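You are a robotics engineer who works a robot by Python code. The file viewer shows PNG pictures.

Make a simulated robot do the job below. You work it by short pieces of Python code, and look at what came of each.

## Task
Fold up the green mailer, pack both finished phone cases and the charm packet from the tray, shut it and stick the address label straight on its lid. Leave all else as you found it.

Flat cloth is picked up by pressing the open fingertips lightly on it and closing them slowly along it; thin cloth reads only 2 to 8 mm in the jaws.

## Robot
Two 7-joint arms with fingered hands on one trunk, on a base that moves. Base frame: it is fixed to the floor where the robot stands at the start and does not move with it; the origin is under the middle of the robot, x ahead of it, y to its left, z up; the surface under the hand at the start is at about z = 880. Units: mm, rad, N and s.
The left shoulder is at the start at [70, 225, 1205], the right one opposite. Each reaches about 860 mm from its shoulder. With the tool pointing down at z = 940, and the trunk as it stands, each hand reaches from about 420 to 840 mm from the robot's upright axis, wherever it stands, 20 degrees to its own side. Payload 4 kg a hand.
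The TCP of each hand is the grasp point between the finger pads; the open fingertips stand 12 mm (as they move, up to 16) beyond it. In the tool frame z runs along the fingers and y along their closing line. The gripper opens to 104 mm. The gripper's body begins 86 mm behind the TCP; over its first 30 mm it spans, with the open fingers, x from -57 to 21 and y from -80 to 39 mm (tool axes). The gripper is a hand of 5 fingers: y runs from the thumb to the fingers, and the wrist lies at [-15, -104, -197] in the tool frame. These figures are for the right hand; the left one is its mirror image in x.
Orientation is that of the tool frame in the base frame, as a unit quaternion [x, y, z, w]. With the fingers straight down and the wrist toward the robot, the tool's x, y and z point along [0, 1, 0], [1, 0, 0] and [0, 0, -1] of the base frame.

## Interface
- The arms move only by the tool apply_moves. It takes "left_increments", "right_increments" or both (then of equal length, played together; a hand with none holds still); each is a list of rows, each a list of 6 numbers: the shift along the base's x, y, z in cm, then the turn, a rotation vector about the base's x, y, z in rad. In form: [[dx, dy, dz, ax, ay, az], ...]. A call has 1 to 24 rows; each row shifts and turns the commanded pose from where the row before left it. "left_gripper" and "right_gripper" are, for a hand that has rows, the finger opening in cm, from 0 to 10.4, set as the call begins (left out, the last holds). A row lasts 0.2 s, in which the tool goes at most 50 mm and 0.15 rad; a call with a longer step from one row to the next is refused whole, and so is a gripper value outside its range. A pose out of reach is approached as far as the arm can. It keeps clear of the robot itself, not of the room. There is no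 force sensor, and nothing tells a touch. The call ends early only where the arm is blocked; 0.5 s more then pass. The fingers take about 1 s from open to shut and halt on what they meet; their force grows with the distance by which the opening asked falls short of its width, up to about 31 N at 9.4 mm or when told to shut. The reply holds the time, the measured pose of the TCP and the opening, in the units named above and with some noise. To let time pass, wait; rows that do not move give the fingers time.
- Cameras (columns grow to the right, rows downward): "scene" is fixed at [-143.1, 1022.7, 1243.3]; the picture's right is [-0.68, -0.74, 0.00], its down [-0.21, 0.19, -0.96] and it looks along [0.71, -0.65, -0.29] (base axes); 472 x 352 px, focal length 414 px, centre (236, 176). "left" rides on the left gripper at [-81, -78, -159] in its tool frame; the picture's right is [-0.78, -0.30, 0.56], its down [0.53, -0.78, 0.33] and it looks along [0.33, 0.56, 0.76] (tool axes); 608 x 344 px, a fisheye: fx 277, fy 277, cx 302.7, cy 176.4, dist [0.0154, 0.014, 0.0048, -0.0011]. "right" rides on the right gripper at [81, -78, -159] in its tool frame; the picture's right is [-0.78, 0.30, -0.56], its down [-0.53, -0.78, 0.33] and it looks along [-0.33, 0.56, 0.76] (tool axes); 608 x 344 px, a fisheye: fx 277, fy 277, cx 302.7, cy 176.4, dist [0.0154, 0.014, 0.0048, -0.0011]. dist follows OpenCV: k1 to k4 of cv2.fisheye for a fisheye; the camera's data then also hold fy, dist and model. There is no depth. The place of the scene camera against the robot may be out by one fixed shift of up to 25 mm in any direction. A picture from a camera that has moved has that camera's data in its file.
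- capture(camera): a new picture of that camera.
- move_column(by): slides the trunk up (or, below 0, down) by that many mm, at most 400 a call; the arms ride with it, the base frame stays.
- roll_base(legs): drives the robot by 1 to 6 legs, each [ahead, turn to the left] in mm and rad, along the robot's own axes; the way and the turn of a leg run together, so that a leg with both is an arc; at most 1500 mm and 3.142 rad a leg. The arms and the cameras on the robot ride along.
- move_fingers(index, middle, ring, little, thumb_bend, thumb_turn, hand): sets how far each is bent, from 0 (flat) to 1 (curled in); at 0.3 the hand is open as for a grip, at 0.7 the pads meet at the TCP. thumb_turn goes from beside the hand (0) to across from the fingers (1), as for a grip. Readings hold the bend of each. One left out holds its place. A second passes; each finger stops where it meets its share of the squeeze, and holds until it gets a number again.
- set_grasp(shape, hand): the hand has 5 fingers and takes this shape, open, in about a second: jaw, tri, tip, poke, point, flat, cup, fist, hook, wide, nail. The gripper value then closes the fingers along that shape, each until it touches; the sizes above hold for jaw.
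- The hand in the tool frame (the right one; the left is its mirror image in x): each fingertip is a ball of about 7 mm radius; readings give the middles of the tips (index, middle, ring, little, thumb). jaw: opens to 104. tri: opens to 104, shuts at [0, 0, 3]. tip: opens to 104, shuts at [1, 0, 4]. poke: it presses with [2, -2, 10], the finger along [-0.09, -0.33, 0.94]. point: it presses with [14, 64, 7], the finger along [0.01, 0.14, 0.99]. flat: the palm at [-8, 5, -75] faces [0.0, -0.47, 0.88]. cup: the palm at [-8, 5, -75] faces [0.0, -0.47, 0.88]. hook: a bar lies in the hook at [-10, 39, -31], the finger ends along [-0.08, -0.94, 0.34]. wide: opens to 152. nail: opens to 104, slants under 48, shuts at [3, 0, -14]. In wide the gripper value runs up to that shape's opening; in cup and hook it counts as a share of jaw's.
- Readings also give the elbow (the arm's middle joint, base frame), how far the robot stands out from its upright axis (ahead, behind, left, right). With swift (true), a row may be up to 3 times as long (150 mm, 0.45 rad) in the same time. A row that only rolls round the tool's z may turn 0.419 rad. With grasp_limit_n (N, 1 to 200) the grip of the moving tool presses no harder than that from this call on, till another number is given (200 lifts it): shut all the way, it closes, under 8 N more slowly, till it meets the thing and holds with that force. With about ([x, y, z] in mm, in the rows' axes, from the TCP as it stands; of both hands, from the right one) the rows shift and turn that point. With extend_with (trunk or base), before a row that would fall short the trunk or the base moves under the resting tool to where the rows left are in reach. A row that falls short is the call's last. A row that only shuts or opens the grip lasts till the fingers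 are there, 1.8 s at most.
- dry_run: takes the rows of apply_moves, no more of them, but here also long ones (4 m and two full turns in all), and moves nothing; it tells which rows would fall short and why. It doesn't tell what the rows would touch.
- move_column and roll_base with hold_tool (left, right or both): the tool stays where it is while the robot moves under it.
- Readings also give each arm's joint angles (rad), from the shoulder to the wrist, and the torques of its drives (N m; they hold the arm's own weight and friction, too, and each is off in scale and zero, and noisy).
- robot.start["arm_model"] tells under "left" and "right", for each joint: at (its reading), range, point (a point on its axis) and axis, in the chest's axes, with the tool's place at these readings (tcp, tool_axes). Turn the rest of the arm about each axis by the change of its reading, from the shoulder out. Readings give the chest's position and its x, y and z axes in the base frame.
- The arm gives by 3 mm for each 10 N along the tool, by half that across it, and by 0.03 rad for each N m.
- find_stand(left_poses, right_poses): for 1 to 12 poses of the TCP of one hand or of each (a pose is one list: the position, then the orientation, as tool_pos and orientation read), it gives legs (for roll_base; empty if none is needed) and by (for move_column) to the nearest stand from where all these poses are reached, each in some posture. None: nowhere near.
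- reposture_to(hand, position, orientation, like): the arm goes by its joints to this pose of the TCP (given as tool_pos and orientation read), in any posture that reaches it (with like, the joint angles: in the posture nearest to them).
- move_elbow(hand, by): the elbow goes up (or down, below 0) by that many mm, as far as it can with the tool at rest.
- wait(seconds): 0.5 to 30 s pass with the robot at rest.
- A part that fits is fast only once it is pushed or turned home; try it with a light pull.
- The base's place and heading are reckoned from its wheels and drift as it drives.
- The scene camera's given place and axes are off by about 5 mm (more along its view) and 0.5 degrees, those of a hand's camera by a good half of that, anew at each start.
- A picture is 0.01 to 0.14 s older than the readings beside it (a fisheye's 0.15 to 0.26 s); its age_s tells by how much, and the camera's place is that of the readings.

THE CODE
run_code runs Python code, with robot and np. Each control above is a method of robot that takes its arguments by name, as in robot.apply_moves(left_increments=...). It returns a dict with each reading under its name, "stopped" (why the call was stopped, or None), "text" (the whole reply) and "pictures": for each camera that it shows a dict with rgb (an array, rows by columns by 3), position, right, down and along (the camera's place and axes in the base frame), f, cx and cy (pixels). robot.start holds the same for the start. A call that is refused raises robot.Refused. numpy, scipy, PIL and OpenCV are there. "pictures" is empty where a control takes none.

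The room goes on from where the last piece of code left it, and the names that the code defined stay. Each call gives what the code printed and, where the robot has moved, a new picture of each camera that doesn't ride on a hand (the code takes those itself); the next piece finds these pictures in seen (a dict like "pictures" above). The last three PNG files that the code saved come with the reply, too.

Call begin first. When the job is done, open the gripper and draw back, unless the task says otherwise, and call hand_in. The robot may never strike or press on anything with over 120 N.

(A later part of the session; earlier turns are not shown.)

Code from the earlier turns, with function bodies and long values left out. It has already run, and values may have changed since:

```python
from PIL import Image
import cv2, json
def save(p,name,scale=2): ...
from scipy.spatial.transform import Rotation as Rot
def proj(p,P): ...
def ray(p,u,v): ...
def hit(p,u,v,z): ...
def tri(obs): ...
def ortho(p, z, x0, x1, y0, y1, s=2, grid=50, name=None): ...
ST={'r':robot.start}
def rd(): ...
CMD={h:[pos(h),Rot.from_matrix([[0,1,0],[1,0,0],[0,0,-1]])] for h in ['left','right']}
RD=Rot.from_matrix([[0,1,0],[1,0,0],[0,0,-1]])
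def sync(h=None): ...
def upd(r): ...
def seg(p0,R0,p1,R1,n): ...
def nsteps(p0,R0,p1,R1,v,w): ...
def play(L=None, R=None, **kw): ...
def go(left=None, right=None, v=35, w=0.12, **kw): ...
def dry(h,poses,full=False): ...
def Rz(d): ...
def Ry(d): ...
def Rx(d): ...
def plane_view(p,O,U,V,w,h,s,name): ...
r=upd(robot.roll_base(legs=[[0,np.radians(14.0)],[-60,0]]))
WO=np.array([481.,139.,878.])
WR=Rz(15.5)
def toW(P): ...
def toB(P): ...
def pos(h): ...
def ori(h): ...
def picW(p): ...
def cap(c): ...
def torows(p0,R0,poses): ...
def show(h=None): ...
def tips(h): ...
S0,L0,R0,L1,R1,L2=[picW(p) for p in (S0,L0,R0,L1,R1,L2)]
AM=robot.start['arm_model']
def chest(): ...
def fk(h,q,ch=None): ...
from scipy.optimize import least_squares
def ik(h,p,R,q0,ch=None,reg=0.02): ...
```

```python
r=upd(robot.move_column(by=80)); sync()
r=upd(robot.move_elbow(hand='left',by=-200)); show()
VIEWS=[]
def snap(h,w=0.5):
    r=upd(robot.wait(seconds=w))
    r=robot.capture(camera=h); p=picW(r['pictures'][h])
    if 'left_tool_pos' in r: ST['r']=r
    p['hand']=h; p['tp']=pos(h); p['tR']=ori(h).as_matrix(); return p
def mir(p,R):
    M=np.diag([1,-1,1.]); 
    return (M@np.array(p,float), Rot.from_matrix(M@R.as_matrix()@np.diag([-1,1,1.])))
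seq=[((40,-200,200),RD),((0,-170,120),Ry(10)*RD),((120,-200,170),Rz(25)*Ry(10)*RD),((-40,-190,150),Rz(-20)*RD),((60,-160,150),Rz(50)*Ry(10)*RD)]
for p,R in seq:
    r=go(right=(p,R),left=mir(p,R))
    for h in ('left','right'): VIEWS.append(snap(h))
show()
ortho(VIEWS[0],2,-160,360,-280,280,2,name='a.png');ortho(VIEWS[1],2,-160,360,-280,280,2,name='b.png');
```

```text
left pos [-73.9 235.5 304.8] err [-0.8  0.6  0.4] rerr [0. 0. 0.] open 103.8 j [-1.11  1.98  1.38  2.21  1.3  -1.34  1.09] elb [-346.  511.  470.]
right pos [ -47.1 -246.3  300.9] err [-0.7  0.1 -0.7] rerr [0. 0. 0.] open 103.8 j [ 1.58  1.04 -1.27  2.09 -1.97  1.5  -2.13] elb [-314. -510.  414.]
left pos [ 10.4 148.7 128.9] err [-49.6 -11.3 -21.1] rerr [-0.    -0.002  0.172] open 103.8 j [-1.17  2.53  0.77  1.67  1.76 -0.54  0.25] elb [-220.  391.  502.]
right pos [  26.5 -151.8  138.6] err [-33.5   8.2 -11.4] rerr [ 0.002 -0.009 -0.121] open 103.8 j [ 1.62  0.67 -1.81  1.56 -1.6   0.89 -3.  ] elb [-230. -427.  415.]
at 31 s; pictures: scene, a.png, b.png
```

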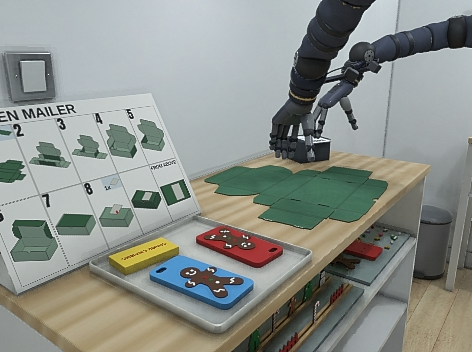

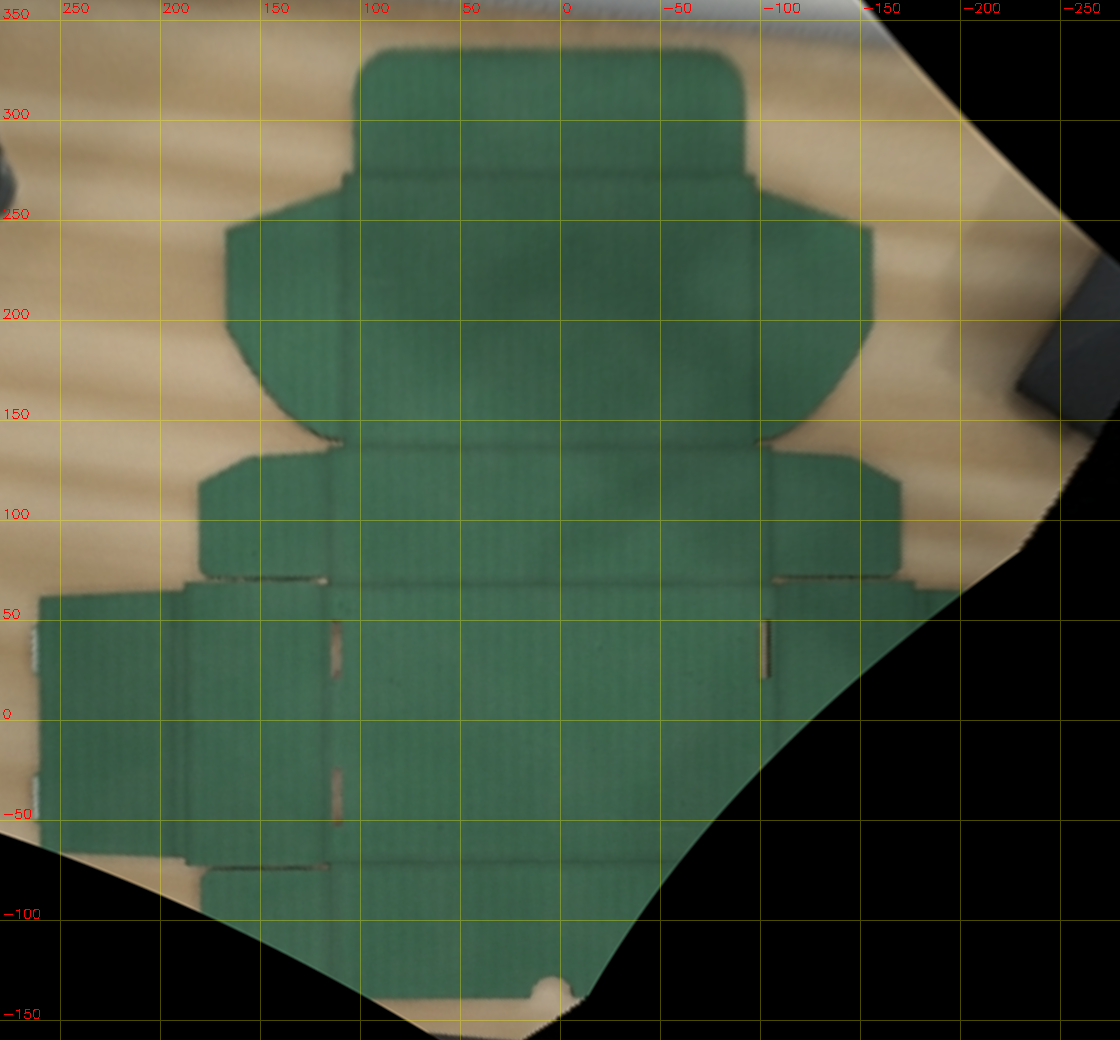

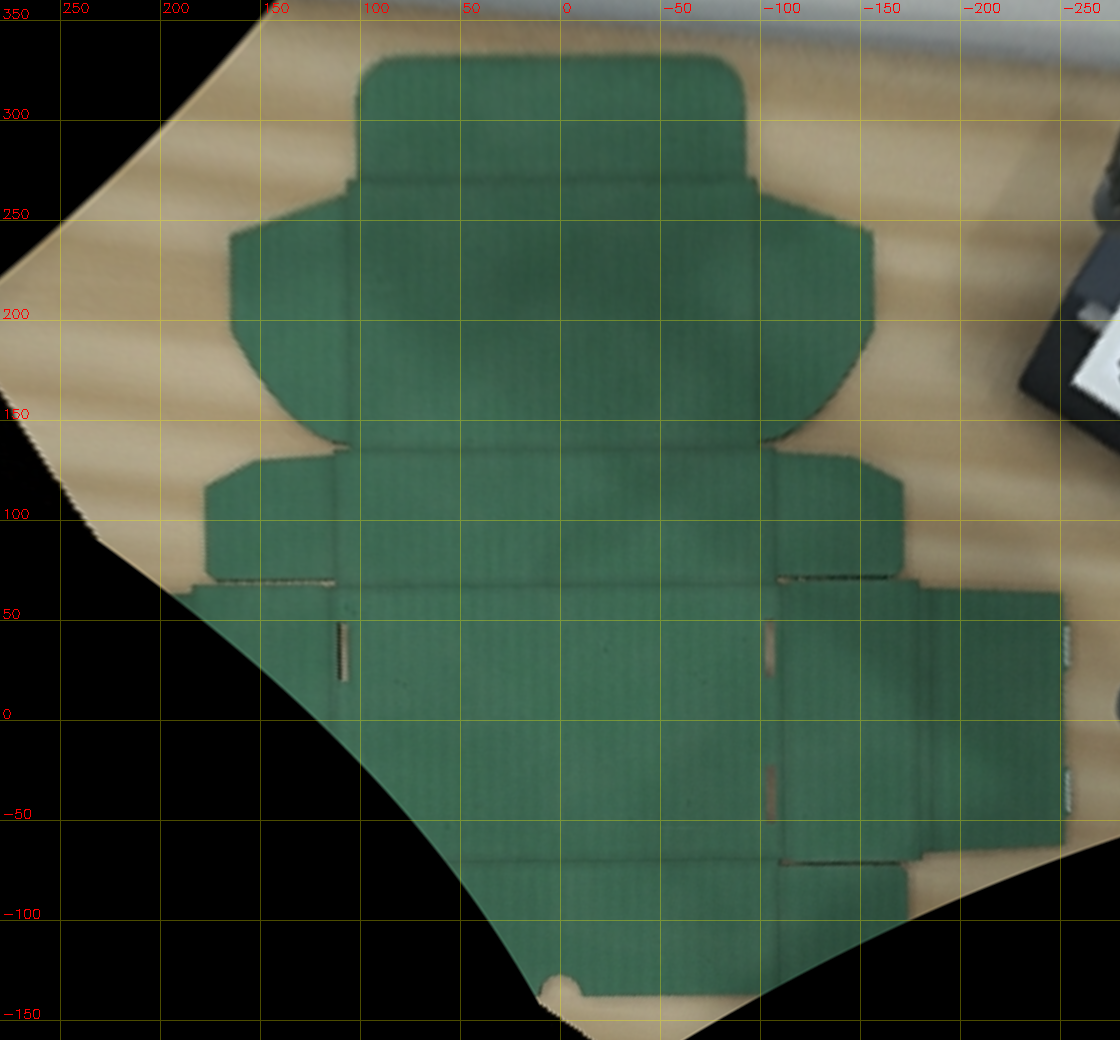

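```python
print(r['text'][:700]); print(r.keys())
sync()
for j3 in [0.4,0,-0.4,-0.8,-1.2,-1.6]:
    for h,sg in (('right',-1),):
        lo,hi=np.array(AM[h]['range']).T
        def f(q):
            pp,Rm,_,_=fk(h,q)
            return np.r_[(pp-np.array([-20,200*sg,150]))/10,20*Rot.from_matrix(Rm@RD.as_matrix().T).as_rotvec(),q[2]-j3]
        s=least_squares(f,[1.0,0.6,j3,1.7,1.2,-1.3,0.5],bounds=(lo,hi))
        print(h,s.x.round(2),round(s.cost,4),fk(h,s.x)[2][3].round())
```

```text
t: 30.0
left_tool_pos: [450.9, 284.8, 1007.1]
left_orientation: [0.839, 0.537, -0.046, -0.073]
left_opening: 103.8
left_shape: jaw
left_bend: [0.3, 0.3, 0.3, 0.3, 0.3, 0.97]
left_fingertips: [[-5.6, 58.6, 2.9], [12.0, 59.0, 4.5], [28.1, 59.6, 0.0], [42.7, 57.2, -19.0], [0.0, -58.8, 2.9]]
left_joint angles: [-1.171, 2.531, 0.77, 1.672, 1.758, -0.541, 0.25]
left_joint torques: [16.59, 1.38, 6.7, -1.39, -0.09, 0.65, 0.07]
left_elbow: [164.1, 456.8, 1380.0]
right_tool_pos: [547.0, 0.7, 1017.0]
right_orientation: [0.27, 0.959, -0.082, -0.02]
right_opening: 103.8
right_shape: jaw
right_bend: [0.3, 0.3, 0.3, 0.3, 0.3, 0.97]
right_fingertips: [[6.1, 58.3, 2.8], [-11.2, 58.9, 4.7], [-28.1, 58.9, -0.3
dict_keys(['stopped', 'text', 't', 'left_tool_pos', 'left_orientation', 'left_opening', 'left_shape', 'left_bend', 'left_fingertips', 'left_joint angles', 'left_joint torques', 'left_elbow', 'right_tool_pos', 'right_orientation', 'right_opening', 'right_shape', 'right_bend', 'right_fingertips', 'right_joint angles', 'right_joint torques', 'right_elbow', "left joints allow a turn about the tool's z of", "right joints allow a turn about the tool's z of", 'trunk travel left (down, up)', 'robot x, y, heading', 'stands out', 'chest position', 'chest axes', 'pictures'])
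right [ 0.48 -0.4   0.22  2.02 -0.34 -1.74 -0.37] 0.0171 [-335. -109.  145.]
right [ 0.44 -0.11 -0.    2.02 -0.1  -1.81 -0.06] 0.0 [-335. -198.  120.]
right [ 0.55  0.42 -0.4   2.02  0.36 -1.74  0.51] 0.0 [-322. -360.  157.]
right [ 0.8   0.72 -0.8   2.02  0.61 -1.55  0.86] 0.0 [-306. -443.  238.]
right [ 1.11  0.86 -1.2   2.02  0.74 -1.38  1.07] 0.0 [-293. -474.  312.]
right [ 1.43  0.9  -1.6   2.02  0.83 -1.22  1.24] 0.0 [-282. -481.  377.]
at 31 s; pictures: none, as the robot has not moved
```

```python
print(r['text'][700:])
def play(L=None,R=None,**kw):
    n=len(L if L is not None else R); r=None
    for i in range(0,n,24):
        a=dict(kw) if i==0 else {k:v for k,v in kw.items() if 'gripper' not in k}
        for h,P in (('left',L),('right',R)):
            if P is not None: a[h+'_increments']=torows(*CMD[h],P[i:i+24])
        r=upd(robot.apply_moves(**a))
        extra=[l for l in r['text'].split('\n') if l.split(':')[0] not in r]
        if extra: print('MSG',extra)
        if r.get('stopped') or any('short' in l for l in extra):
            for h,P in (('left',L),('right',R)):
                if P is not None: sync(h)
            raise RuntimeError('move ended early')
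        for h,P in (('left',L),('right',R)):
            if P is not None: CMD[h]=[np.array(P[i:i+24][-1][0],float),P[i:i+24][-1][1]]
    return r
def repost(h,p,R,like):
    r=upd(robot.reposture_to(hand=h,position=[float(a) for a in toB(p)],orientation=[float(a) for a in (WR*R).as_quat()],like=[float(a) for a in like]))
    CMD[h]=[np.array(p,float),R]; show(h); return r
QN=np.array([0.8,0.72,-0.8,2.02,0.61,-1.55,0.86])
go(right=((-20,-200,260),RD),left=((-20,200,260),RD))
for h,sg in (('right',-1),('left',1)):
    q,e=ik(h,np.array([-20,200*sg,260]),RD,QN); print(q.round(2),e)
    repost(h,(-20,200*sg,260),RD,q)
```

```text
], [-42.3, 56.5, -18.7], [0.3, -59.0, 1.9]]
right_joint angles: [1.614, 0.668, -1.81, 1.555, -1.602, 0.888, -3.007]
right_joint torques: [17.15, 0.44, 6.87, -0.56, -0.14, -0.53, 0.0]
right_elbow: [373.5, -332.4, 1291.7]
left joints allow a turn about the tool's z of: [0.0, -0.349]
right joints allow a turn about the tool's z of: [2.967, 0.0]
trunk travel left (down, up): [-779.0, 161.0]
robot x, y, heading: [-60.0, -13.3, 0.249]
stands out: [673.0, 270.0, 484.0, 489.0]
chest position: [-59.4, -15.5, 1285.4]
chest axes: [[0.969, 0.2471, 0.0004], [-0.2471, 0.969, 0.0002], [-0.0004, -0.0003, 1.0]]
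[ 1.04  0.68 -0.71  2.02  0.79 -1.79  0.83] 1.0205074904409096e-05
right pos [ -19.4 -200.9  260.6] err [ 0.6 -0.9  0.6] rerr [0.002 0.001 0.   ] open 103.8 j [ 1.08  0.71 -0.76  2.02  0.83 -1.76  0.87] elb [-266. -441.  292.]
[ 1.01  0.76 -0.67  2.05  0.82 -1.79  0.84] 9.298773289441296e-06
left pos [-20.2 199.9 259.7] err [-0.2 -0.1 -0.3] rerr [-0.002 -0.004  0.003] open 103.8 j [ 1.07  0.82 -0.77  2.06  0.87 -1.73  0.9 ] elb [-266.  447.  304.]
at 44 s; pictures: scene
```

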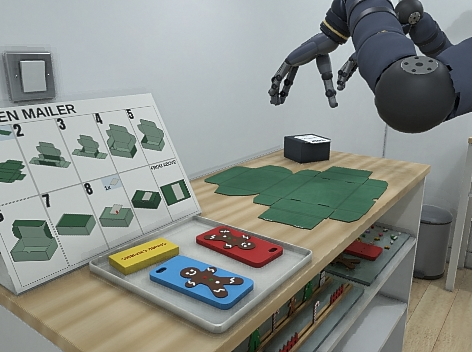

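```python
def play(L=None,R=None,tol=14,**kw):
    n=len(L if L is not None else R); r=None
    for i in range(0,n,24):
        a=dict(kw) if i==0 else {k:v for k,v in kw.items() if 'gripper' not in k}
        for h,P in (('left',L),('right',R)):
            if P is not None: a[h+'_increments']=torows(*CMD[h],P[i:i+24])
        r=upd(robot.apply_moves(**a))
        bad=bool(r.get('stopped')) or any('joints allow' in k for k in r)
        for h,P in (('left',L),('right',R)):
            if P is not None:
                CMD[h]=[np.array(P[i:i+24][-1][0],float),P[i:i+24][-1][1]]
                if np.linalg.norm(pos(h)-CMD[h][0])>tol or (ori(h)*CMD[h][1].inv()).magnitude()>0.1: bad=True
        if bad:
            show(); print([l for l in r['text'].split('\n') if 'allow' in l or l.split(':')[0] not in r])
            for h,P in (('left',L),('right',R)):
                if P is not None: sync(h)
            raise RuntimeError('move ended early / off')
    return r
seq=[((-100,-190,180),Ry(15)*RD),((0,-200,130),Rz(-35)*Ry(15)*RD),((80,-130,130),Rz(15)*Ry(5)*RD),((-20,-200,200),RD)]
for p,R in seq:
    r=go(right=(p,R),left=mir(p,R))
    for h in ('left','right'): VIEWS.append(snap(h))
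show()
def green_edges(p):
    im=p['rgb'].astype(np.float32)
    g=(im[...,1]-im[...,0])/(im.sum(-1)+20)
    g4=cv2.resize(g,None,fx=4,fy=4,interpolation=cv2.INTER_CUBIC)
    m=((g4>0.045)&(cv2.resize(im[...,1]-im[...,2],None,fx=4,fy=4)>4)).astype(np.uint8)
    cs,_=cv2.findContours(m,cv2.RETR_EXTERNAL,cv2.CHAIN_APPROX_NONE)
    c=max(cs,key=len)[:,0,:].astype(float); c=(c+0.5)/4-0.5
    c=c[::6]
    ok=(c[:,0]>4)&(c[:,0]<603)&(c[:,1]>4)&(c[:,1]<339)&(np.hypot(c[:,0]-303,c[:,1]-176)<300)
    return c[ok]
def rays_cam(p,uv):
    a=(uv[:,0]-p['cx'])/p['f']; b=(uv[:,1]-p['cy'])/p['fy']; thd=np.hypot(a,b); k=p['dist']; th=thd.copy()
    for i in range(20): th=thd/(1+k[0]*th**2+k[1]*th**4+k[2]*th**6+k[3]*th**8)
    s=np.sin(th)/np.maximum(thd,1e-9)
    return np.stack([a*s,b*s,np.cos(th)],1)
E=[rays_cam(p,green_edges(p)) for p in VIEWS]
import matplotlib; matplotlib.use('Agg')
import matplotlib.pyplot as plt
fig=plt.figure(figsize=(12,11))
for p,d in zip(VIEWS,E):
    D=d@np.stack([p['right'],p['down'],p['along']]); P=p['position']+D*((2-p['position'][2])/D[:,2])[:,None]
    plt.plot(-P[:,1],P[:,0],'.',ms=1,color='r' if p['hand']=='right' else 'b')
plt.axis('equal');plt.grid();plt.tight_layout();plt.savefig('a.png',dpi=90);plt.close()
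```

```text
left pos [-98.1 190.1 177.9] err [ 1.9  0.1 -2.1] rerr [ 0.003 -0.003  0.002] open 103.8 j [ 0.9   0.84 -0.81  2.16  0.96 -1.79  1.  ] elb [-295.  452.  278.]
right pos [ -99.2 -190.8  179.8] err [ 0.8 -0.8 -0.2] rerr [ 0.002 -0.006  0.001] open 103.8 j [ 0.94  0.77 -0.85  2.13  0.95 -1.8   1.  ] elb [-290. -452.  274.]
["left joints allow a turn about the tool's z of: [3.84, -2.269]", "right joints allow a turn about the tool's z of: [2.269, -3.84]"]
Traceback (most recent call last):
  File "code12", line 22, in <module>
    r=go(right=(p,R),left=mir(p,R))
  File "code3", line 54, in go
    return play(out.get('left'),out.get('right'),**kw)
  File "code12", line 18, in play
    raise RuntimeError('move ended early / off')
RuntimeError: move ended early / off
at 45 s; pictures: scene
```

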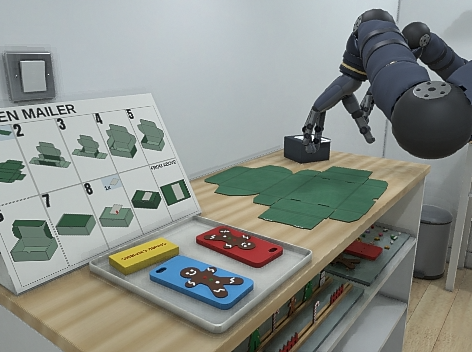

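```python
def play(L=None,R=None,tol=14,**kw):
    n=len(L if L is not None else R); r=None
    for i in range(0,n,24):
        a=dict(kw) if i==0 else {k:v for k,v in kw.items() if 'gripper' not in k}
        for h,P in (('left',L),('right',R)):
            if P is not None: a[h+'_increments']=torows(*CMD[h],P[i:i+24])
        r=upd(robot.apply_moves(**a))
        bad=bool(r.get('stopped'))
        for h,P in (('left',L),('right',R)):
            if P is not None:
                CMD[h]=[np.array(P[i:i+24][-1][0],float),P[i:i+24][-1][1]]
                if np.linalg.norm(pos(h)-CMD[h][0])>tol or (ori(h)*CMD[h][1].inv()).magnitude()>0.1: bad=True
        extra=[l for l in r['text'].split('\n') if l.split(':')[0] not in r]
        if extra: print('MSG',extra)
        if bad:
            show()
            for h,P in (('left',L),('right',R)):
                if P is not None: sync(h)
            raise RuntimeError('move ended early / off')
    return r
CMD['right']=[np.array(seq[0][0],float),seq[0][1]]; CMD['left']=list(mir(*seq[0]))
for p,R in seq:
    r=go(right=(p,R),left=mir(p,R))
    for h in ('left','right'): VIEWS.append(snap(h))
show()
def green_edges(p):
    im=p['rgb'].astype(np.float32)
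    g=(im[...,1]-im[...,0])/(im.sum(-1)+20)
    g4=cv2.resize(g,None,fx=4,fy=4,interpolation=cv2.INTER_CUBIC)
    m=((g4>0.045)&(cv2.resize(im[...,1]-im[...,2],None,fx=4,fy=4)>4)).astype(np.uint8)
    cs,_=cv2.findContours(m,cv2.RETR_EXTERNAL,cv2.CHAIN_APPROX_NONE)
    c=max(cs,key=len)[:,0,:].astype(float); c=(c+0.5)/4-0.5
    c=c[::6]
    ok=(c[:,0]>4)&(c[:,0]<603)&(c[:,1]>4)&(c[:,1]<339)&(np.hypot(c[:,0]-303,c[:,1]-176)<300)
    return c[ok]
def rays_cam(p,uv):
    a=(uv[:,0]-p['cx'])/p['f']; b=(uv[:,1]-p['cy'])/p['fy']; thd=np.hypot(a,b); k=p['dist']; th=thd.copy()
    for i in range(20): th=thd/(1+k[0]*th**2+k[1]*th**4+k[2]*th**6+k[3]*th**8)
    s=np.sin(th)/np.maximum(thd,1e-9)
    return np.stack([a*s,b*s,np.cos(th)],1)
E=[rays_cam(p,green_edges(p)) for p in VIEWS]
import matplotlib; matplotlib.use('Agg')
import matplotlib.pyplot as plt
fig=plt.figure(figsize=(12,11))
for p,d in zip(VIEWS,E):
    D=d@np.stack([p['right'],p['down'],p['along']]); P=p['position']+D*((2-p['position'][2])/D[:,2])[:,None]
    plt.plot(-P[:,1],P[:,0],'.',ms=1,color='r' if p['hand']=='right' else 'b')
plt.axis('equal');plt.grid();plt.tight_layout();plt.savefig('a.png',dpi=90);plt.close()
```

```text
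left pos [-20.6 199.3 199.7] err [-0.6 -0.7 -0.3] rerr [0.003 0.002 0.   ] open 103.8 j [ 0.97  0.86 -0.86  2.07  0.78 -1.59  0.94] elb [-284.  456.  288.]
right pos [ -20.5 -200.3  201.2] err [-0.5 -0.3  1.2] rerr [-0.003  0.     0.   ] open 103.8 j [ 1.01  0.78 -0.9   2.04  0.76 -1.6   0.93] elb [-288. -453.  287.]
Traceback (most recent call last):
  File "code13", line 43, in <module>
    import matplotlib; matplotlib.use('Agg')
    ^^^^^^^^^^^^^^^^^
ModuleNotFoundError: No module named 'matplotlib'
at 55 s; pictures: scene
```

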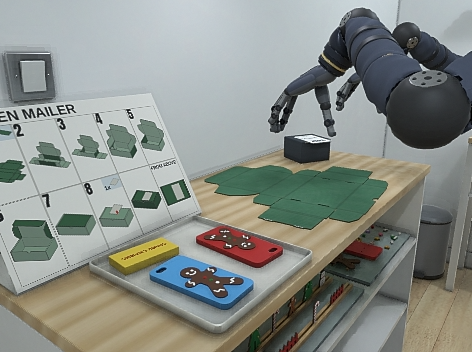

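```python
def backp(p,d,cal,z):
    # cal: 6 (tool-frame shift, camera-frame rotvec)
    C=np.stack([p['right'],p['down'],p['along']],1)@Rot.from_rotvec(cal[3:]).as_matrix()
    o=p['position']+p['tR']@cal[:3]; D=d@C.T
    return o+D*((z-o[2])/D[:,2])[:,None]
# segments: ((u0,v0),(u1,v1))
SEG=[((-138,18),(-138,100)),((-115,176),(-82,176)),((82,176),(112,176)),((-15,255),(15,255)),((65.5,195),(63.5,248)),((-65.5,195),(-63.5,248)),((203,162),(241,162)),((264,110),(248,157)),((282,98),(310,98)),((337,0),(337,72))]
SEG=np.array(SEG,float); 
def locM(P,x): 
    Q=Rz(-x[2]).apply(P-np.array([x[0],x[1],0])); return np.stack([Q[:,0],np.abs(Q[:,1])],1)
x0=np.zeros(4+12+len(SEG)); x0[:4]=[-1.5,3.5,0,2]
def assign(x):
    A=[]
    for p,d in zip(VIEWS,E):
        cal=x[4:10] if p['hand']=='left' else x[10:16]
        Q=locM(backp(p,d,cal,x[3]),x); a=np.full(len(Q),-1)
        for k,(s0,s1) in enumerate(SEG):
            t=(s1-s0); L=np.linalg.norm(t); t/=L; n=np.array([-t[1],t[0]])
            m=((Q-s0)@t>0)&((Q-s0)@t<L)&(np.abs((Q-s0)@n-x[16+k])<(7 if k not in(4,5) else 4)); a[m]=k
        A.append(a)
    return A
SN=np.array([[-(s[1]-s[0])[1],(s[1]-s[0])[0]] for s in SEG]); SN/=np.linalg.norm(SN,axis=1)[:,None]
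def res(x,A,split=False):
    out=[]
    for p,d,a in zip(VIEWS,E,A):
        cal=x[4:10] if p['hand']=='left' else x[10:16]; m=a>=0
        Q=locM(backp(p,d[m],cal,x[3]),x); k=a[m]
        out.append((((Q-SEG[k,0])*SN[k]).sum(1)-x[16+k])*0.25)
    if split: return out
    out+= [x[4:7]/3,x[10:13]/3,x[7:10]/0.005,x[13:16]/0.005,x[16:]/3]
    return np.concatenate(out)
x=x0
for it in range(2):
    A=assign(x); s=least_squares(res,x,args=(A,),loss='soft_l1',f_scale=0.5,x_scale=np.r_[1,1,.2,1,[1,1,1,.003,.003,.003]*2,np.ones(len(SEG))]); x=s.x
print(x[:4].round(2),x[4:10].round(4),x[10:16].round(4),x[16:].round(1))
print([round(float(np.sqrt((r**2).mean())*4),2) for r in res(x,A,True)])
XC=x
im=np.full((1100,1160,3),255,np.uint8)
for p,d in zip(VIEWS,E):
    P=backp(p,d,x[4:10] if p['hand']=='left' else x[10:16],x[3])
    for q in P:
        c,r_=int((290-q[1])*2),int((370-q[0])*2)
        if 0<=c<1160 and 0<=r_<1100: im[r_,c]=(255,0,0) if p['hand']=='right' else (0,0,255)
Image.fromarray(im).save('a.png')
for h in ('left','right'):
    print(h,np.mean([p['tR'].T@(p['position']-p['tp']) for p in VIEWS if p['hand']==h],0).round(1),np.std([p['tR'].T@(p['position']-p['tp']) for p in VIEWS if p['hand']==h],0).round(2))
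```

```text
[-4.7   1.74  0.52  5.79] [-0.3406 -0.6769 -1.1368 -0.0046  0.0088 -0.0044] [ 0.8616 -3.6259 -3.0825 -0.0014  0.0024 -0.0029] [-2.5 -1.8 -2.3 -2.3 -0.4 -1.4 -2.2  2.8 -1.4  4.8]
[0.39, 1.11, 1.46, 0.96, 0.62, 0.52, 0.67, 1.21, 0.99, 0.65, 0.88, 0.89, 0.6, 0.57, 1.49, 1.32, 0.75, 0.82]
left [ -81.   -78.6 -159.8] [0.89 0.65 0.85]
right [  80.5  -78.3 -159.4] [0.68 0.71 0.85]
at 55 s; pictures: a.png
```

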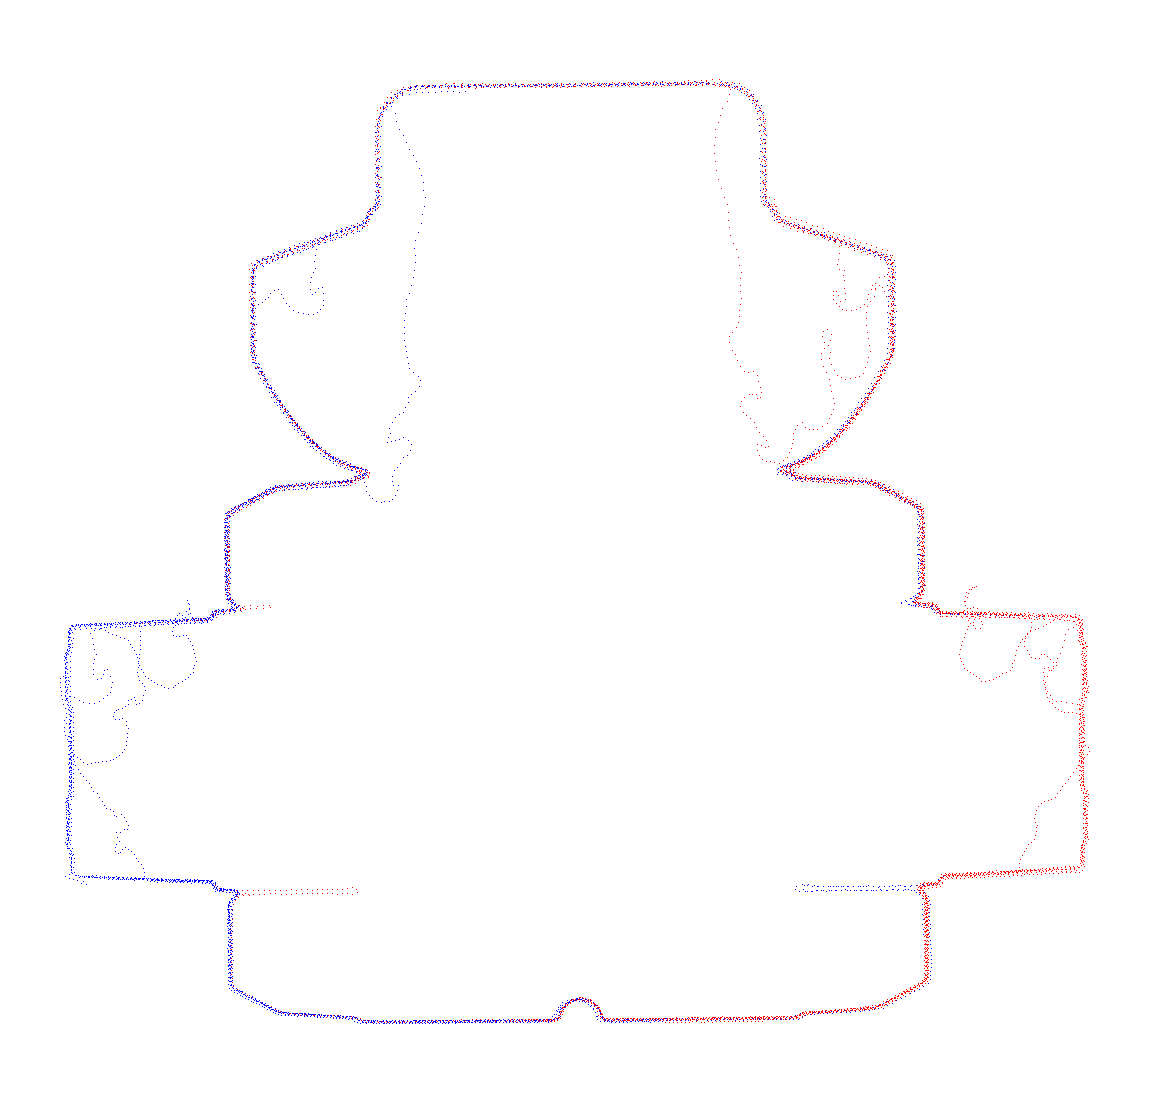

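```python
CAL={'left':XC[4:10].copy(),'right':XC[10:16].copy()}
def fixcal(p):
    h=p['hand']; q=dict(p); cal=CAL[h]
    C=np.stack([p['right'],p['down'],p['along']],1)@Rot.from_rotvec(cal[3:]).as_matrix()
    q['position']=p['position']+p['tR']@cal[:3]; q['right'],q['down'],q['along']=C.T
    return q
def snap(h,w=0.5):
    if w: upd(robot.wait(seconds=w))
    r=robot.capture(camera=h); p=picW(r['pictures'][h])
    if h=='scene': return p
    p['hand']=h; p['tp']=pos(h); p['tR']=ori(h).as_matrix(); return fixcal(p)
def view(p,target,fov=40,size=(700,700),up=(0,0,1)):
    # virtual pinhole aimed at target
    a=np.array(target,float)-p['position']; a/=np.linalg.norm(a)
    r=np.cross(a,np.array(up,float)); r/=np.linalg.norm(r); d=np.cross(a,r)
    f=size[0]/2/np.tan(np.radians(fov/2))
    U,V=np.meshgrid(np.arange(size[0])-size[0]/2,np.arange(size[1])-size[1]/2)
    D=a+U[...,None]*r/f+V[...,None]*d/f
    uv=proj(p,p['position']+D*300).astype(np.float32)
    im=cv2.remap(p['rgb'],uv[...,0],uv[...,1],cv2.INTER_CUBIC)
    return dict(rgb=np.ascontiguousarray(im),position=p['position'],right=r,down=d,along=a,f=f,cx=size[0]/2,cy=size[1]/2)
def mark(q,P,col=(255,0,0),r=3):
    for u in proj(q,np.atleast_2d(P)): cv2.circle(q['rgb'],(int(round(u[0])),int(round(u[1]))),r,col,1)
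def line(q,P,col=(255,255,0),closed=False):
    P=np.array(P,float)
    if closed: P=np.vstack([P,P[:1]])
    PP=np.vstack([np.linspace(P[i],P[i+1],12) for i in range(len(P)-1)])
    uv=proj(q,PP); uv=uv[(uv>-5000).all(1)]
    if len(uv)>1: cv2.polylines(q['rgb'],[np.round(uv*16).astype(np.int32)],False,col,1,cv2.LINE_AA,4)
def sheet(ims,name,cols=3):
    ims=[i['rgb'] if isinstance(i,dict) else i for i in ims]
    while len(ims)%cols: ims.append(np.zeros_like(ims[0]))
    Image.fromarray(np.vstack([np.hstack(ims[i:i+cols]) for i in range(0,len(ims),cols)])).save(name)
RL=Rz(-90)*Ry(-50)*RD
dry('left',[((70,140,240),RL)])
go(left=((70,140,240),RL)); go(right=((-60,0,170),RD)); show()
ims=[];SH={}
for sh,g in (('jaw',None),('jaw',0),('poke',None),('point',None),('flat',None),('nail',4.0),('nail',0),('tip',0),('hook',None)):
    upd(robot.set_grasp(shape=sh,hand='right'))
    if g is not None: play(R=[tuple(CMD['right'])]*1,right_gripper=g)
    p=snap('left'); q=view(p,(-60,0,215),40,(450,450)); mark(q,tips('right')); mark(q,pos('right'),(0,0,255))
    cv2.putText(q['rgb'],f'{sh} {g}',(5,20),0,0.6,(255,0,0),2); ims.append(q); SH[(sh,g)]=p
    print(sh,g,rd()['right_bend'],rd()['right_fingertips'],rd()['right_opening'])
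sheet(ims,'a.png')
```

```text
every row is in reach
left fingertips at the last pose, as now bent (base frame): [[516.0, 252.0, 1161.0], [533.0, 256.0, 1161.0], [549.0, 262.0, 1164.0], [559.0, 282.0, 1174.0], [502.0, 327.0, 1072.0]]
left pos [ 70.3 138.  240. ] err [ 0.3 -2.  -0. ] rerr [ 0.002  0.004 -0.   ] open 103.8 j [ 1.    0.48 -0.51  0.86  2.2  -1.53 -1.42] elb [-226.  354.  260.]
right pos [-60.3  -0.6 165.1] err [-0.3 -0.6 -4.9] rerr [-0.002  0.003  0.   ] open 103.8 j [ 1.05  0.25 -1.16  1.93  0.49 -1.83  1.25] elb [-215. -300.  249.]
jaw None [0.3, 0.3, 0.3, 0.3, 0.3, 0.97] [[6.1, 58.3, 2.8], [-11.2, 58.9, 4.7], [-28.1, 58.9, -0.3], [-42.3, 56.5, -18.7], [0.3, -59.0, 1.9]] 103.8
jaw 0 [0.7, 0.71, 0.71, 0.71, 0.7, 1.0] [[6.1, 3.0, 3.5], [-9.5, 2.1, 2.9], [-27.1, 4.1, 0.1], [-42.6, 4.6, -12.0], [-1.0, -4.1, 1.5]] 0.0
poke None [0.71, 0.93, 0.95, 0.96, 1.0, 1.0] [[0.8, 0.8, 3.3], [-9.0, -4.4, -46.7], [-25.4, -6.8, -54.7], [-36.7, -8.7, -62.8], [6.6, -2.8, -40.8]] 0.0
point None [0.29, 1.0, 1.0, 1.0, 0.99, 0.87] [[13.7, 62.0, -0.3], [-10.4, -7.6, -58.1], [-25.2, -9.9, -62.6], [-36.6, -10.2, -66.9], [17.8, 31.1, -27.2]] 0.0
flat None [0.0, 0.0, 0.01, 0.0, 0.32, 0.02] [[12.3, 95.7, -25.0], [-11.1, 105.6, -19.7], [-33.4, 96.6, -23.7], [-54.8, 74.9, -35.7], [40.5, 55.0, -46.2]] 95.9
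nail 4.0 [0.65, 0.93, 0.95, 0.96, 0.43, 1.0] [[1.0, 27.5, -14.1], [-9.1, -4.6, -46.3], [-25.3, -7.1, -54.2], [-37.7, -8.1, -62.1], [1.8, -27.6, -14.9]] 40.7
nail 0 [0.77, 0.95, 0.97, 0.98, 0.52, 1.0] [[4.3, 3.5, -13.5], [-8.3, -3.6, -51.3], [-25.7, -7.0, -58.7], [-36.3, -8.1, -65.5], [3.2, -5.8, -14.7]] 0.0
tip 0 [0.77, 0.96, 0.98, 0.99, 0.76, 1.0] [[5.9, -18.0, -6.6], [-8.6, -3.2, -51.7], [-24.8, -7.0, -60.5], [-36.8, -8.3, -66.0], [-6.5, 7.0, -4.2]] 0.0
hook None [0.59, 0.53, 0.58, 0.67, 0.77, 0.14] [[8.2, 33.1, -16.6], [-10.4, 37.1, -11.4], [-28.3, 30.8, -15.2], [-46.9, 22.1, -30.2], [49.3, 48.3, -40.9]] 39.9
at 89 s; pictures: scene, a.png
```

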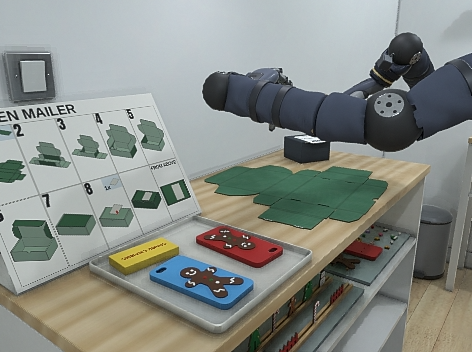

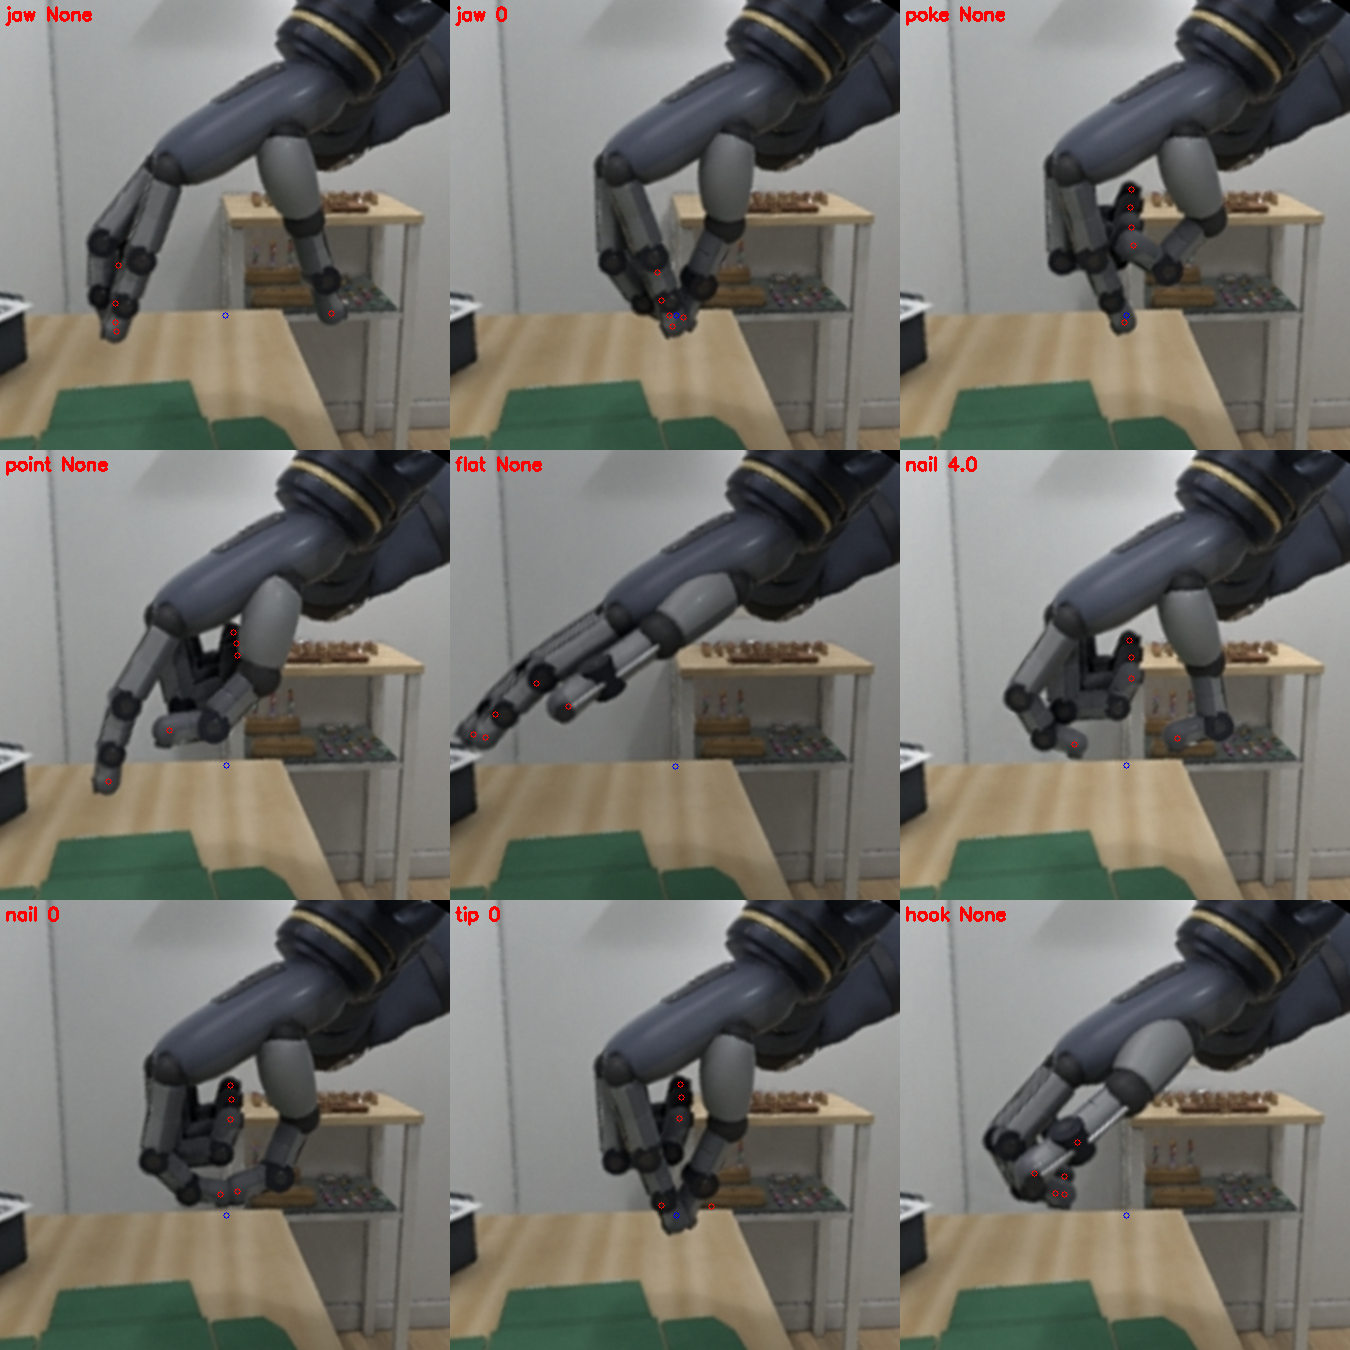

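```python
upd(robot.set_grasp(shape='nail',hand='right'))
go(right=((-45,150,225),RD),right_gripper=4.6); 
ims=[]
p=snap('left'); show(); print(rd()['right_bend'],rd()['right_fingertips'])
q=view(p,pos('right')+[0,0,25],45,(800,600)); mark(q,tips('right')); ims.append(q)
upd(robot.move_fingers(index=0.95,hand='right'));print(rd()['right_bend'],rd()['right_fingertips'])
p=snap('left'); q=view(p,pos('right')+[0,0,25],45,(800,600)); mark(q,tips('right')); ims.append(q)
sheet(ims,'a.png',2)
save(snap('right'),'b.png',1.5)
```

```text
left pos [ 68.3 138.5 240.2] err [-1.7 -1.5  0.2] rerr [ 0.     0.004 -0.   ] open 103.8 j [ 1.    0.49 -0.53  0.86  2.22 -1.52 -1.42] elb [-226.  360.  259.]
right pos [-43.8 149.7 222.8] err [ 1.2 -0.3 -2.2] rerr [0. 0. 0.] open 45.2 j [ 1.48 -0.14 -1.43  1.46  0.82 -1.68  1.48] elb [-169. -172.  379.]
[0.6, 0.93, 0.95, 0.96, 0.39, 1.0] [[0.8, 30.1, -13.7], [-9.0, -3.9, -47.1], [-25.7, -6.6, -55.1], [-36.6, -7.9, -61.2], [0.6, -31.0, -13.9]]
[0.84, 0.93, 0.95, 0.96, 0.39, 1.0] [[5.3, -3.0, -31.8], [-9.0, -3.9, -47.1], [-25.7, -6.6, -55.1], [-36.6, -7.9, -61.2], [0.6, -31.0, -13.9]]
at 95 s; pictures: scene, a.png, b.png
```

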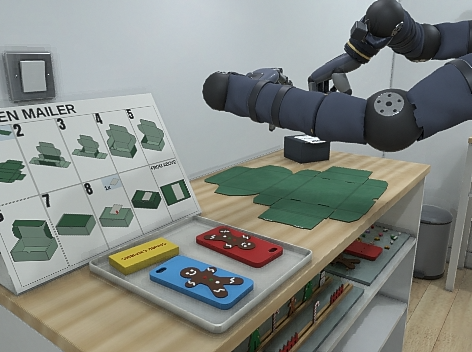

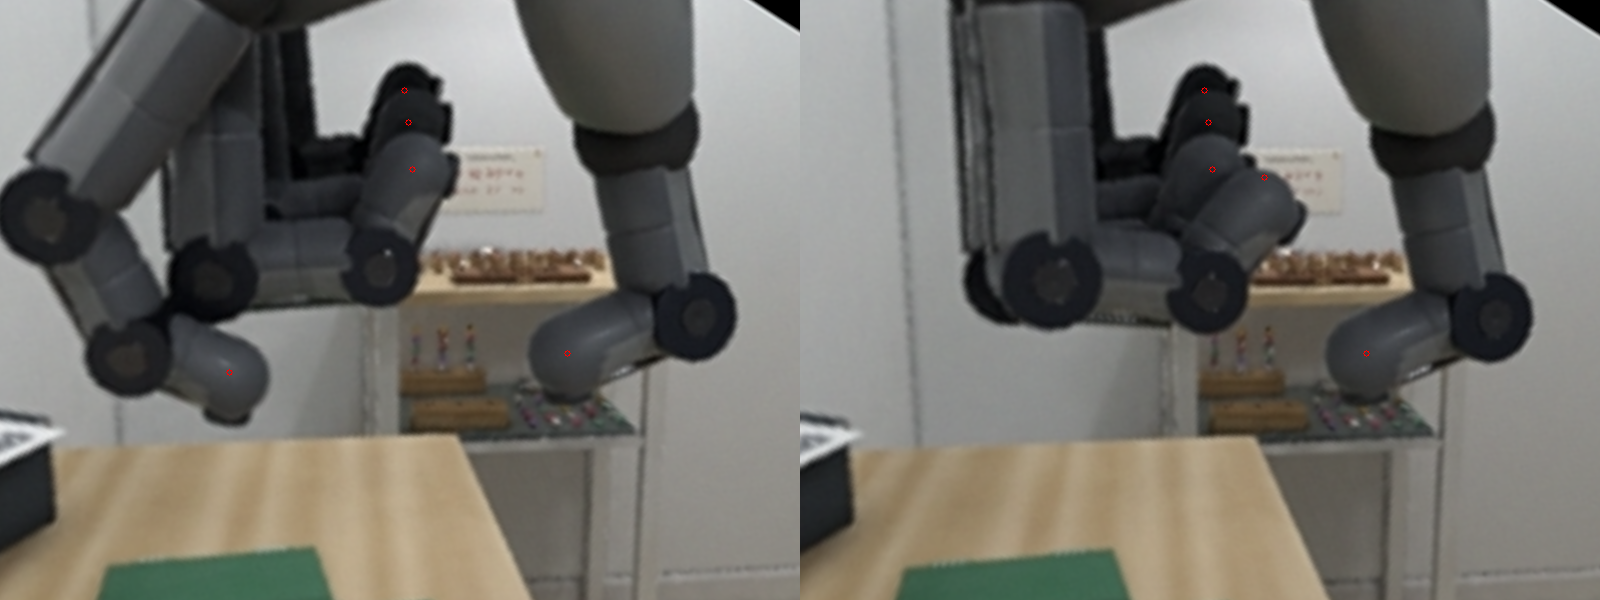

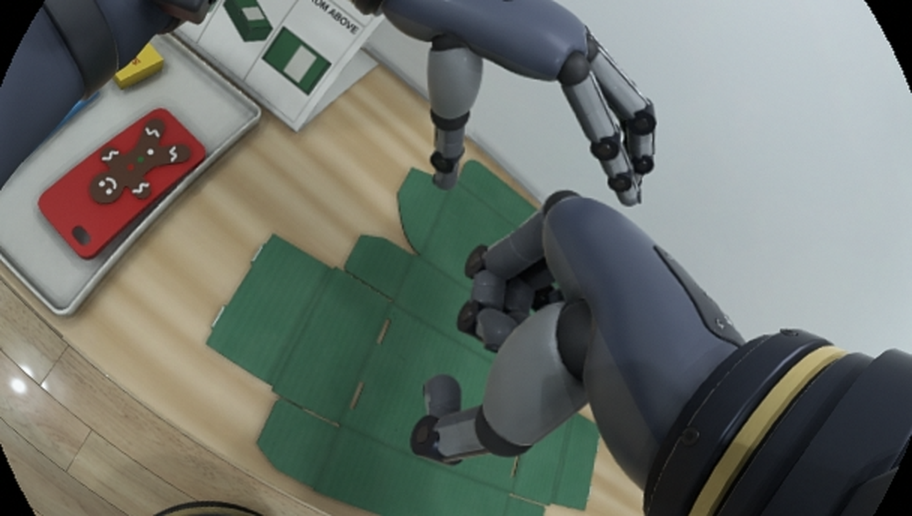

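```python
go(right=((-100,-150,200),RD))
RH=Rz(-50)*RD
go(left=((-5,70,150),RH),left_gripper=7.0)
go(left=((-5,70,35),RH)); upd(robot.wait(seconds=0.6)); show()
def force(h):
    q=np.array(rd()[h+'_joint angles']); p,Rm,pts,axs=fk(h,q)
    return np.array(rd()[h+'_joint torques']),np.array([np.cross(a,(p-o)/1000) for a,o in zip(axs,pts)])
t0,J=force('left')
for z in (26,23,20,18,16,14,12):
    go(left=((-5,70,z),RH)); upd(robot.wait(seconds=0.5))
    t,J=force('left'); F=-np.linalg.lstsq(J,t-t0,rcond=None)[0]
    print(z,pos('left').round(1),'tipz',tips('left')[:,2].round(1),np.array(rd()['left_fingertips'])[[0,1,4]].tolist(),F.round(1))
    if pos('left')[2]-z>3.5: break
```

```text
left pos [-7.2 67.3 36.1] err [-2.2 -2.7  1.1] rerr [0.002 0.    0.003] open 71.7 j [ 0.88  0.62 -1.12  1.67  0.99 -0.98  0.06] elb [-264.  393.  229.]
right pos [-100.5 -150.4  199.6] err [-0.5 -0.4 -0.4] rerr [-0. -0.  0.] open 24.6 j [ 1.5   0.85 -1.51  2.3   0.9  -1.52  1.44] elb [-264. -468.  386.]
26 [-3.9 67.9 28.4] tipz [24.2 24.5 28.9 41.1 25.6] [[-5.8, 41.4, 4.1], [10.7, 42.4, 3.8], [0.1, -43.3, 2.9]] [-0.2  0.6  0.3]
23 [-5.4 68.8 24.3] tipz [20.1 20.4 24.8 37.  21.5] [[-5.8, 41.4, 4.1], [10.7, 42.4, 3.8], [0.1, -43.3, 2.9]] [-0.4  1.3  1.2]
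20 [-6.1 69.2 21.7] tipz [17.5 17.8 22.2 34.4 18.9] [[-5.8, 41.4, 4.1], [10.7, 42.4, 3.8], [0.1, -43.3, 2.9]] [ 0.2 -0.   0. ]
18 [-5.1 68.5 19.6] tipz [15.4 15.7 20.1 32.3 16.8] [[-5.8, 41.4, 4.1], [10.7, 42.4, 3.8], [0.1, -43.3, 2.9]] [0.2 1.  0.7]
16 [-4.9 68.2 17.7] tipz [13.5 13.8 18.2 30.4 14.9] [[-5.8, 41.4, 4.1], [10.7, 42.4, 3.8], [0.1, -43.3, 2.9]] [-1.3  1.3  1.7]
14 [-4.8 68.6 16.4] tipz [12.4 12.7 17.2 29.3 13.4] [[-5.8, 41.4, 4.1], [10.7, 42.4, 3.8], [0.1, -43.3, 2.9]] [-0.1  0.7  4. ]
12 [-4.5 68.2 16.3] tipz [12.3 12.7 17.2 29.4 13.3] [[-5.8, 41.4, 4.1], [10.7, 42.4, 3.8], [0.1, -43.3, 2.9]] [-0.4  1.4  5.9]
at 109 s; pictures: scene
```

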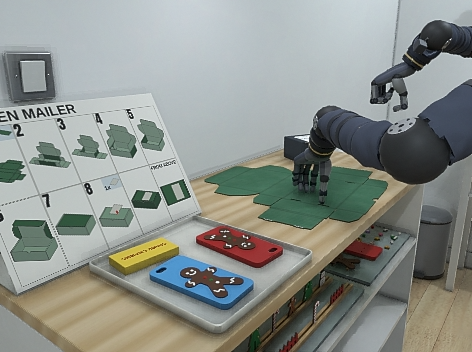

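```python
go(left=((-5,70,10),RH))
def at(h,i,P,R):
    t=np.array(rd()[h+'_fingertips'][i]) if np.isscalar(i) else np.array(i,float)
    return (np.array(P,float)-R.apply(t),R)
def tq(h,n=1):
    return np.array(rd()[h+'_joint torques'])
def Fext(h,t0):
    t,J=force(h); return -np.linalg.lstsq(J,t-t0,rcond=None)[0]
def probe(h,d,step=1.5,maxd=20,lag=2.2,Fmax=5,verbose=True):
    # step along d until the arm lags or force rises
    d=np.array(d,float); d/=np.linalg.norm(d)
    def st():
        go(**{h:(CMD[h][0]+d*step,None)}); upd(robot.wait(seconds=0.5))
    st(); t0=tq(h); e0=(CMD[h][0]-pos(h))@d; tr=step
    while tr<maxd:
        st(); tr+=step
        e=(CMD[h][0]-pos(h))@d-e0; F=Fext(h,t0)
        if verbose: print(' cmd',CMD[h][0].round(1),'pos',pos(h).round(1),'lag %.1f'%e,'F',F.round(1))
        if e>lag or -F@d>Fmax: return True
    return False
P=at('right',4,(-153,-60,60),RD); print(P[0]); dry('right',[P])
go(right=P); go(right=at('right',4,(-153,-60,24),RD)); show()
p=snap('right'); q=view(p,(-140,-60,5),40,(700,600),up=(1,0,0)); mark(q,tips('right')); mark(q,(-153,-60,3),(0,0,255))
p2=snap('left'); save(p2,'b.png',1.5)
sheet([q,ortho(p,5,-220,-20,-180,53.4,3,grid=20)[:600,:700]],'a.png',2)
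```

```text
[-122.   -60.6   46.1]
every row is in reach
right fingertips at the last pose, as now bent (base frame): [[367.0, 49.0, 973.0], [379.0, 38.0, 971.0], [380.0, 21.0, 979.0], [382.0, 10.0, 985.0], [350.0, 40.0, 938.0]]
left pos [-4.3 66.5 16.4] err [ 0.7 -3.5  6.4] rerr [ 0.    -0.002  0.003] open 64.3 j [ 0.85  0.61 -1.13  1.62  0.97 -0.93  0.04] elb [-266.  391.  223.]
right pos [-121.1  -61.1   10.7] err [ 0.9 -0.5  0.6] rerr [-0. -0.  0.] open 24.6 j [ 1.15  0.51 -1.79  2.05  0.39 -1.45  1.72] elb [-227. -384.  276.]
at 114 s; pictures: scene, b.png, a.png
```

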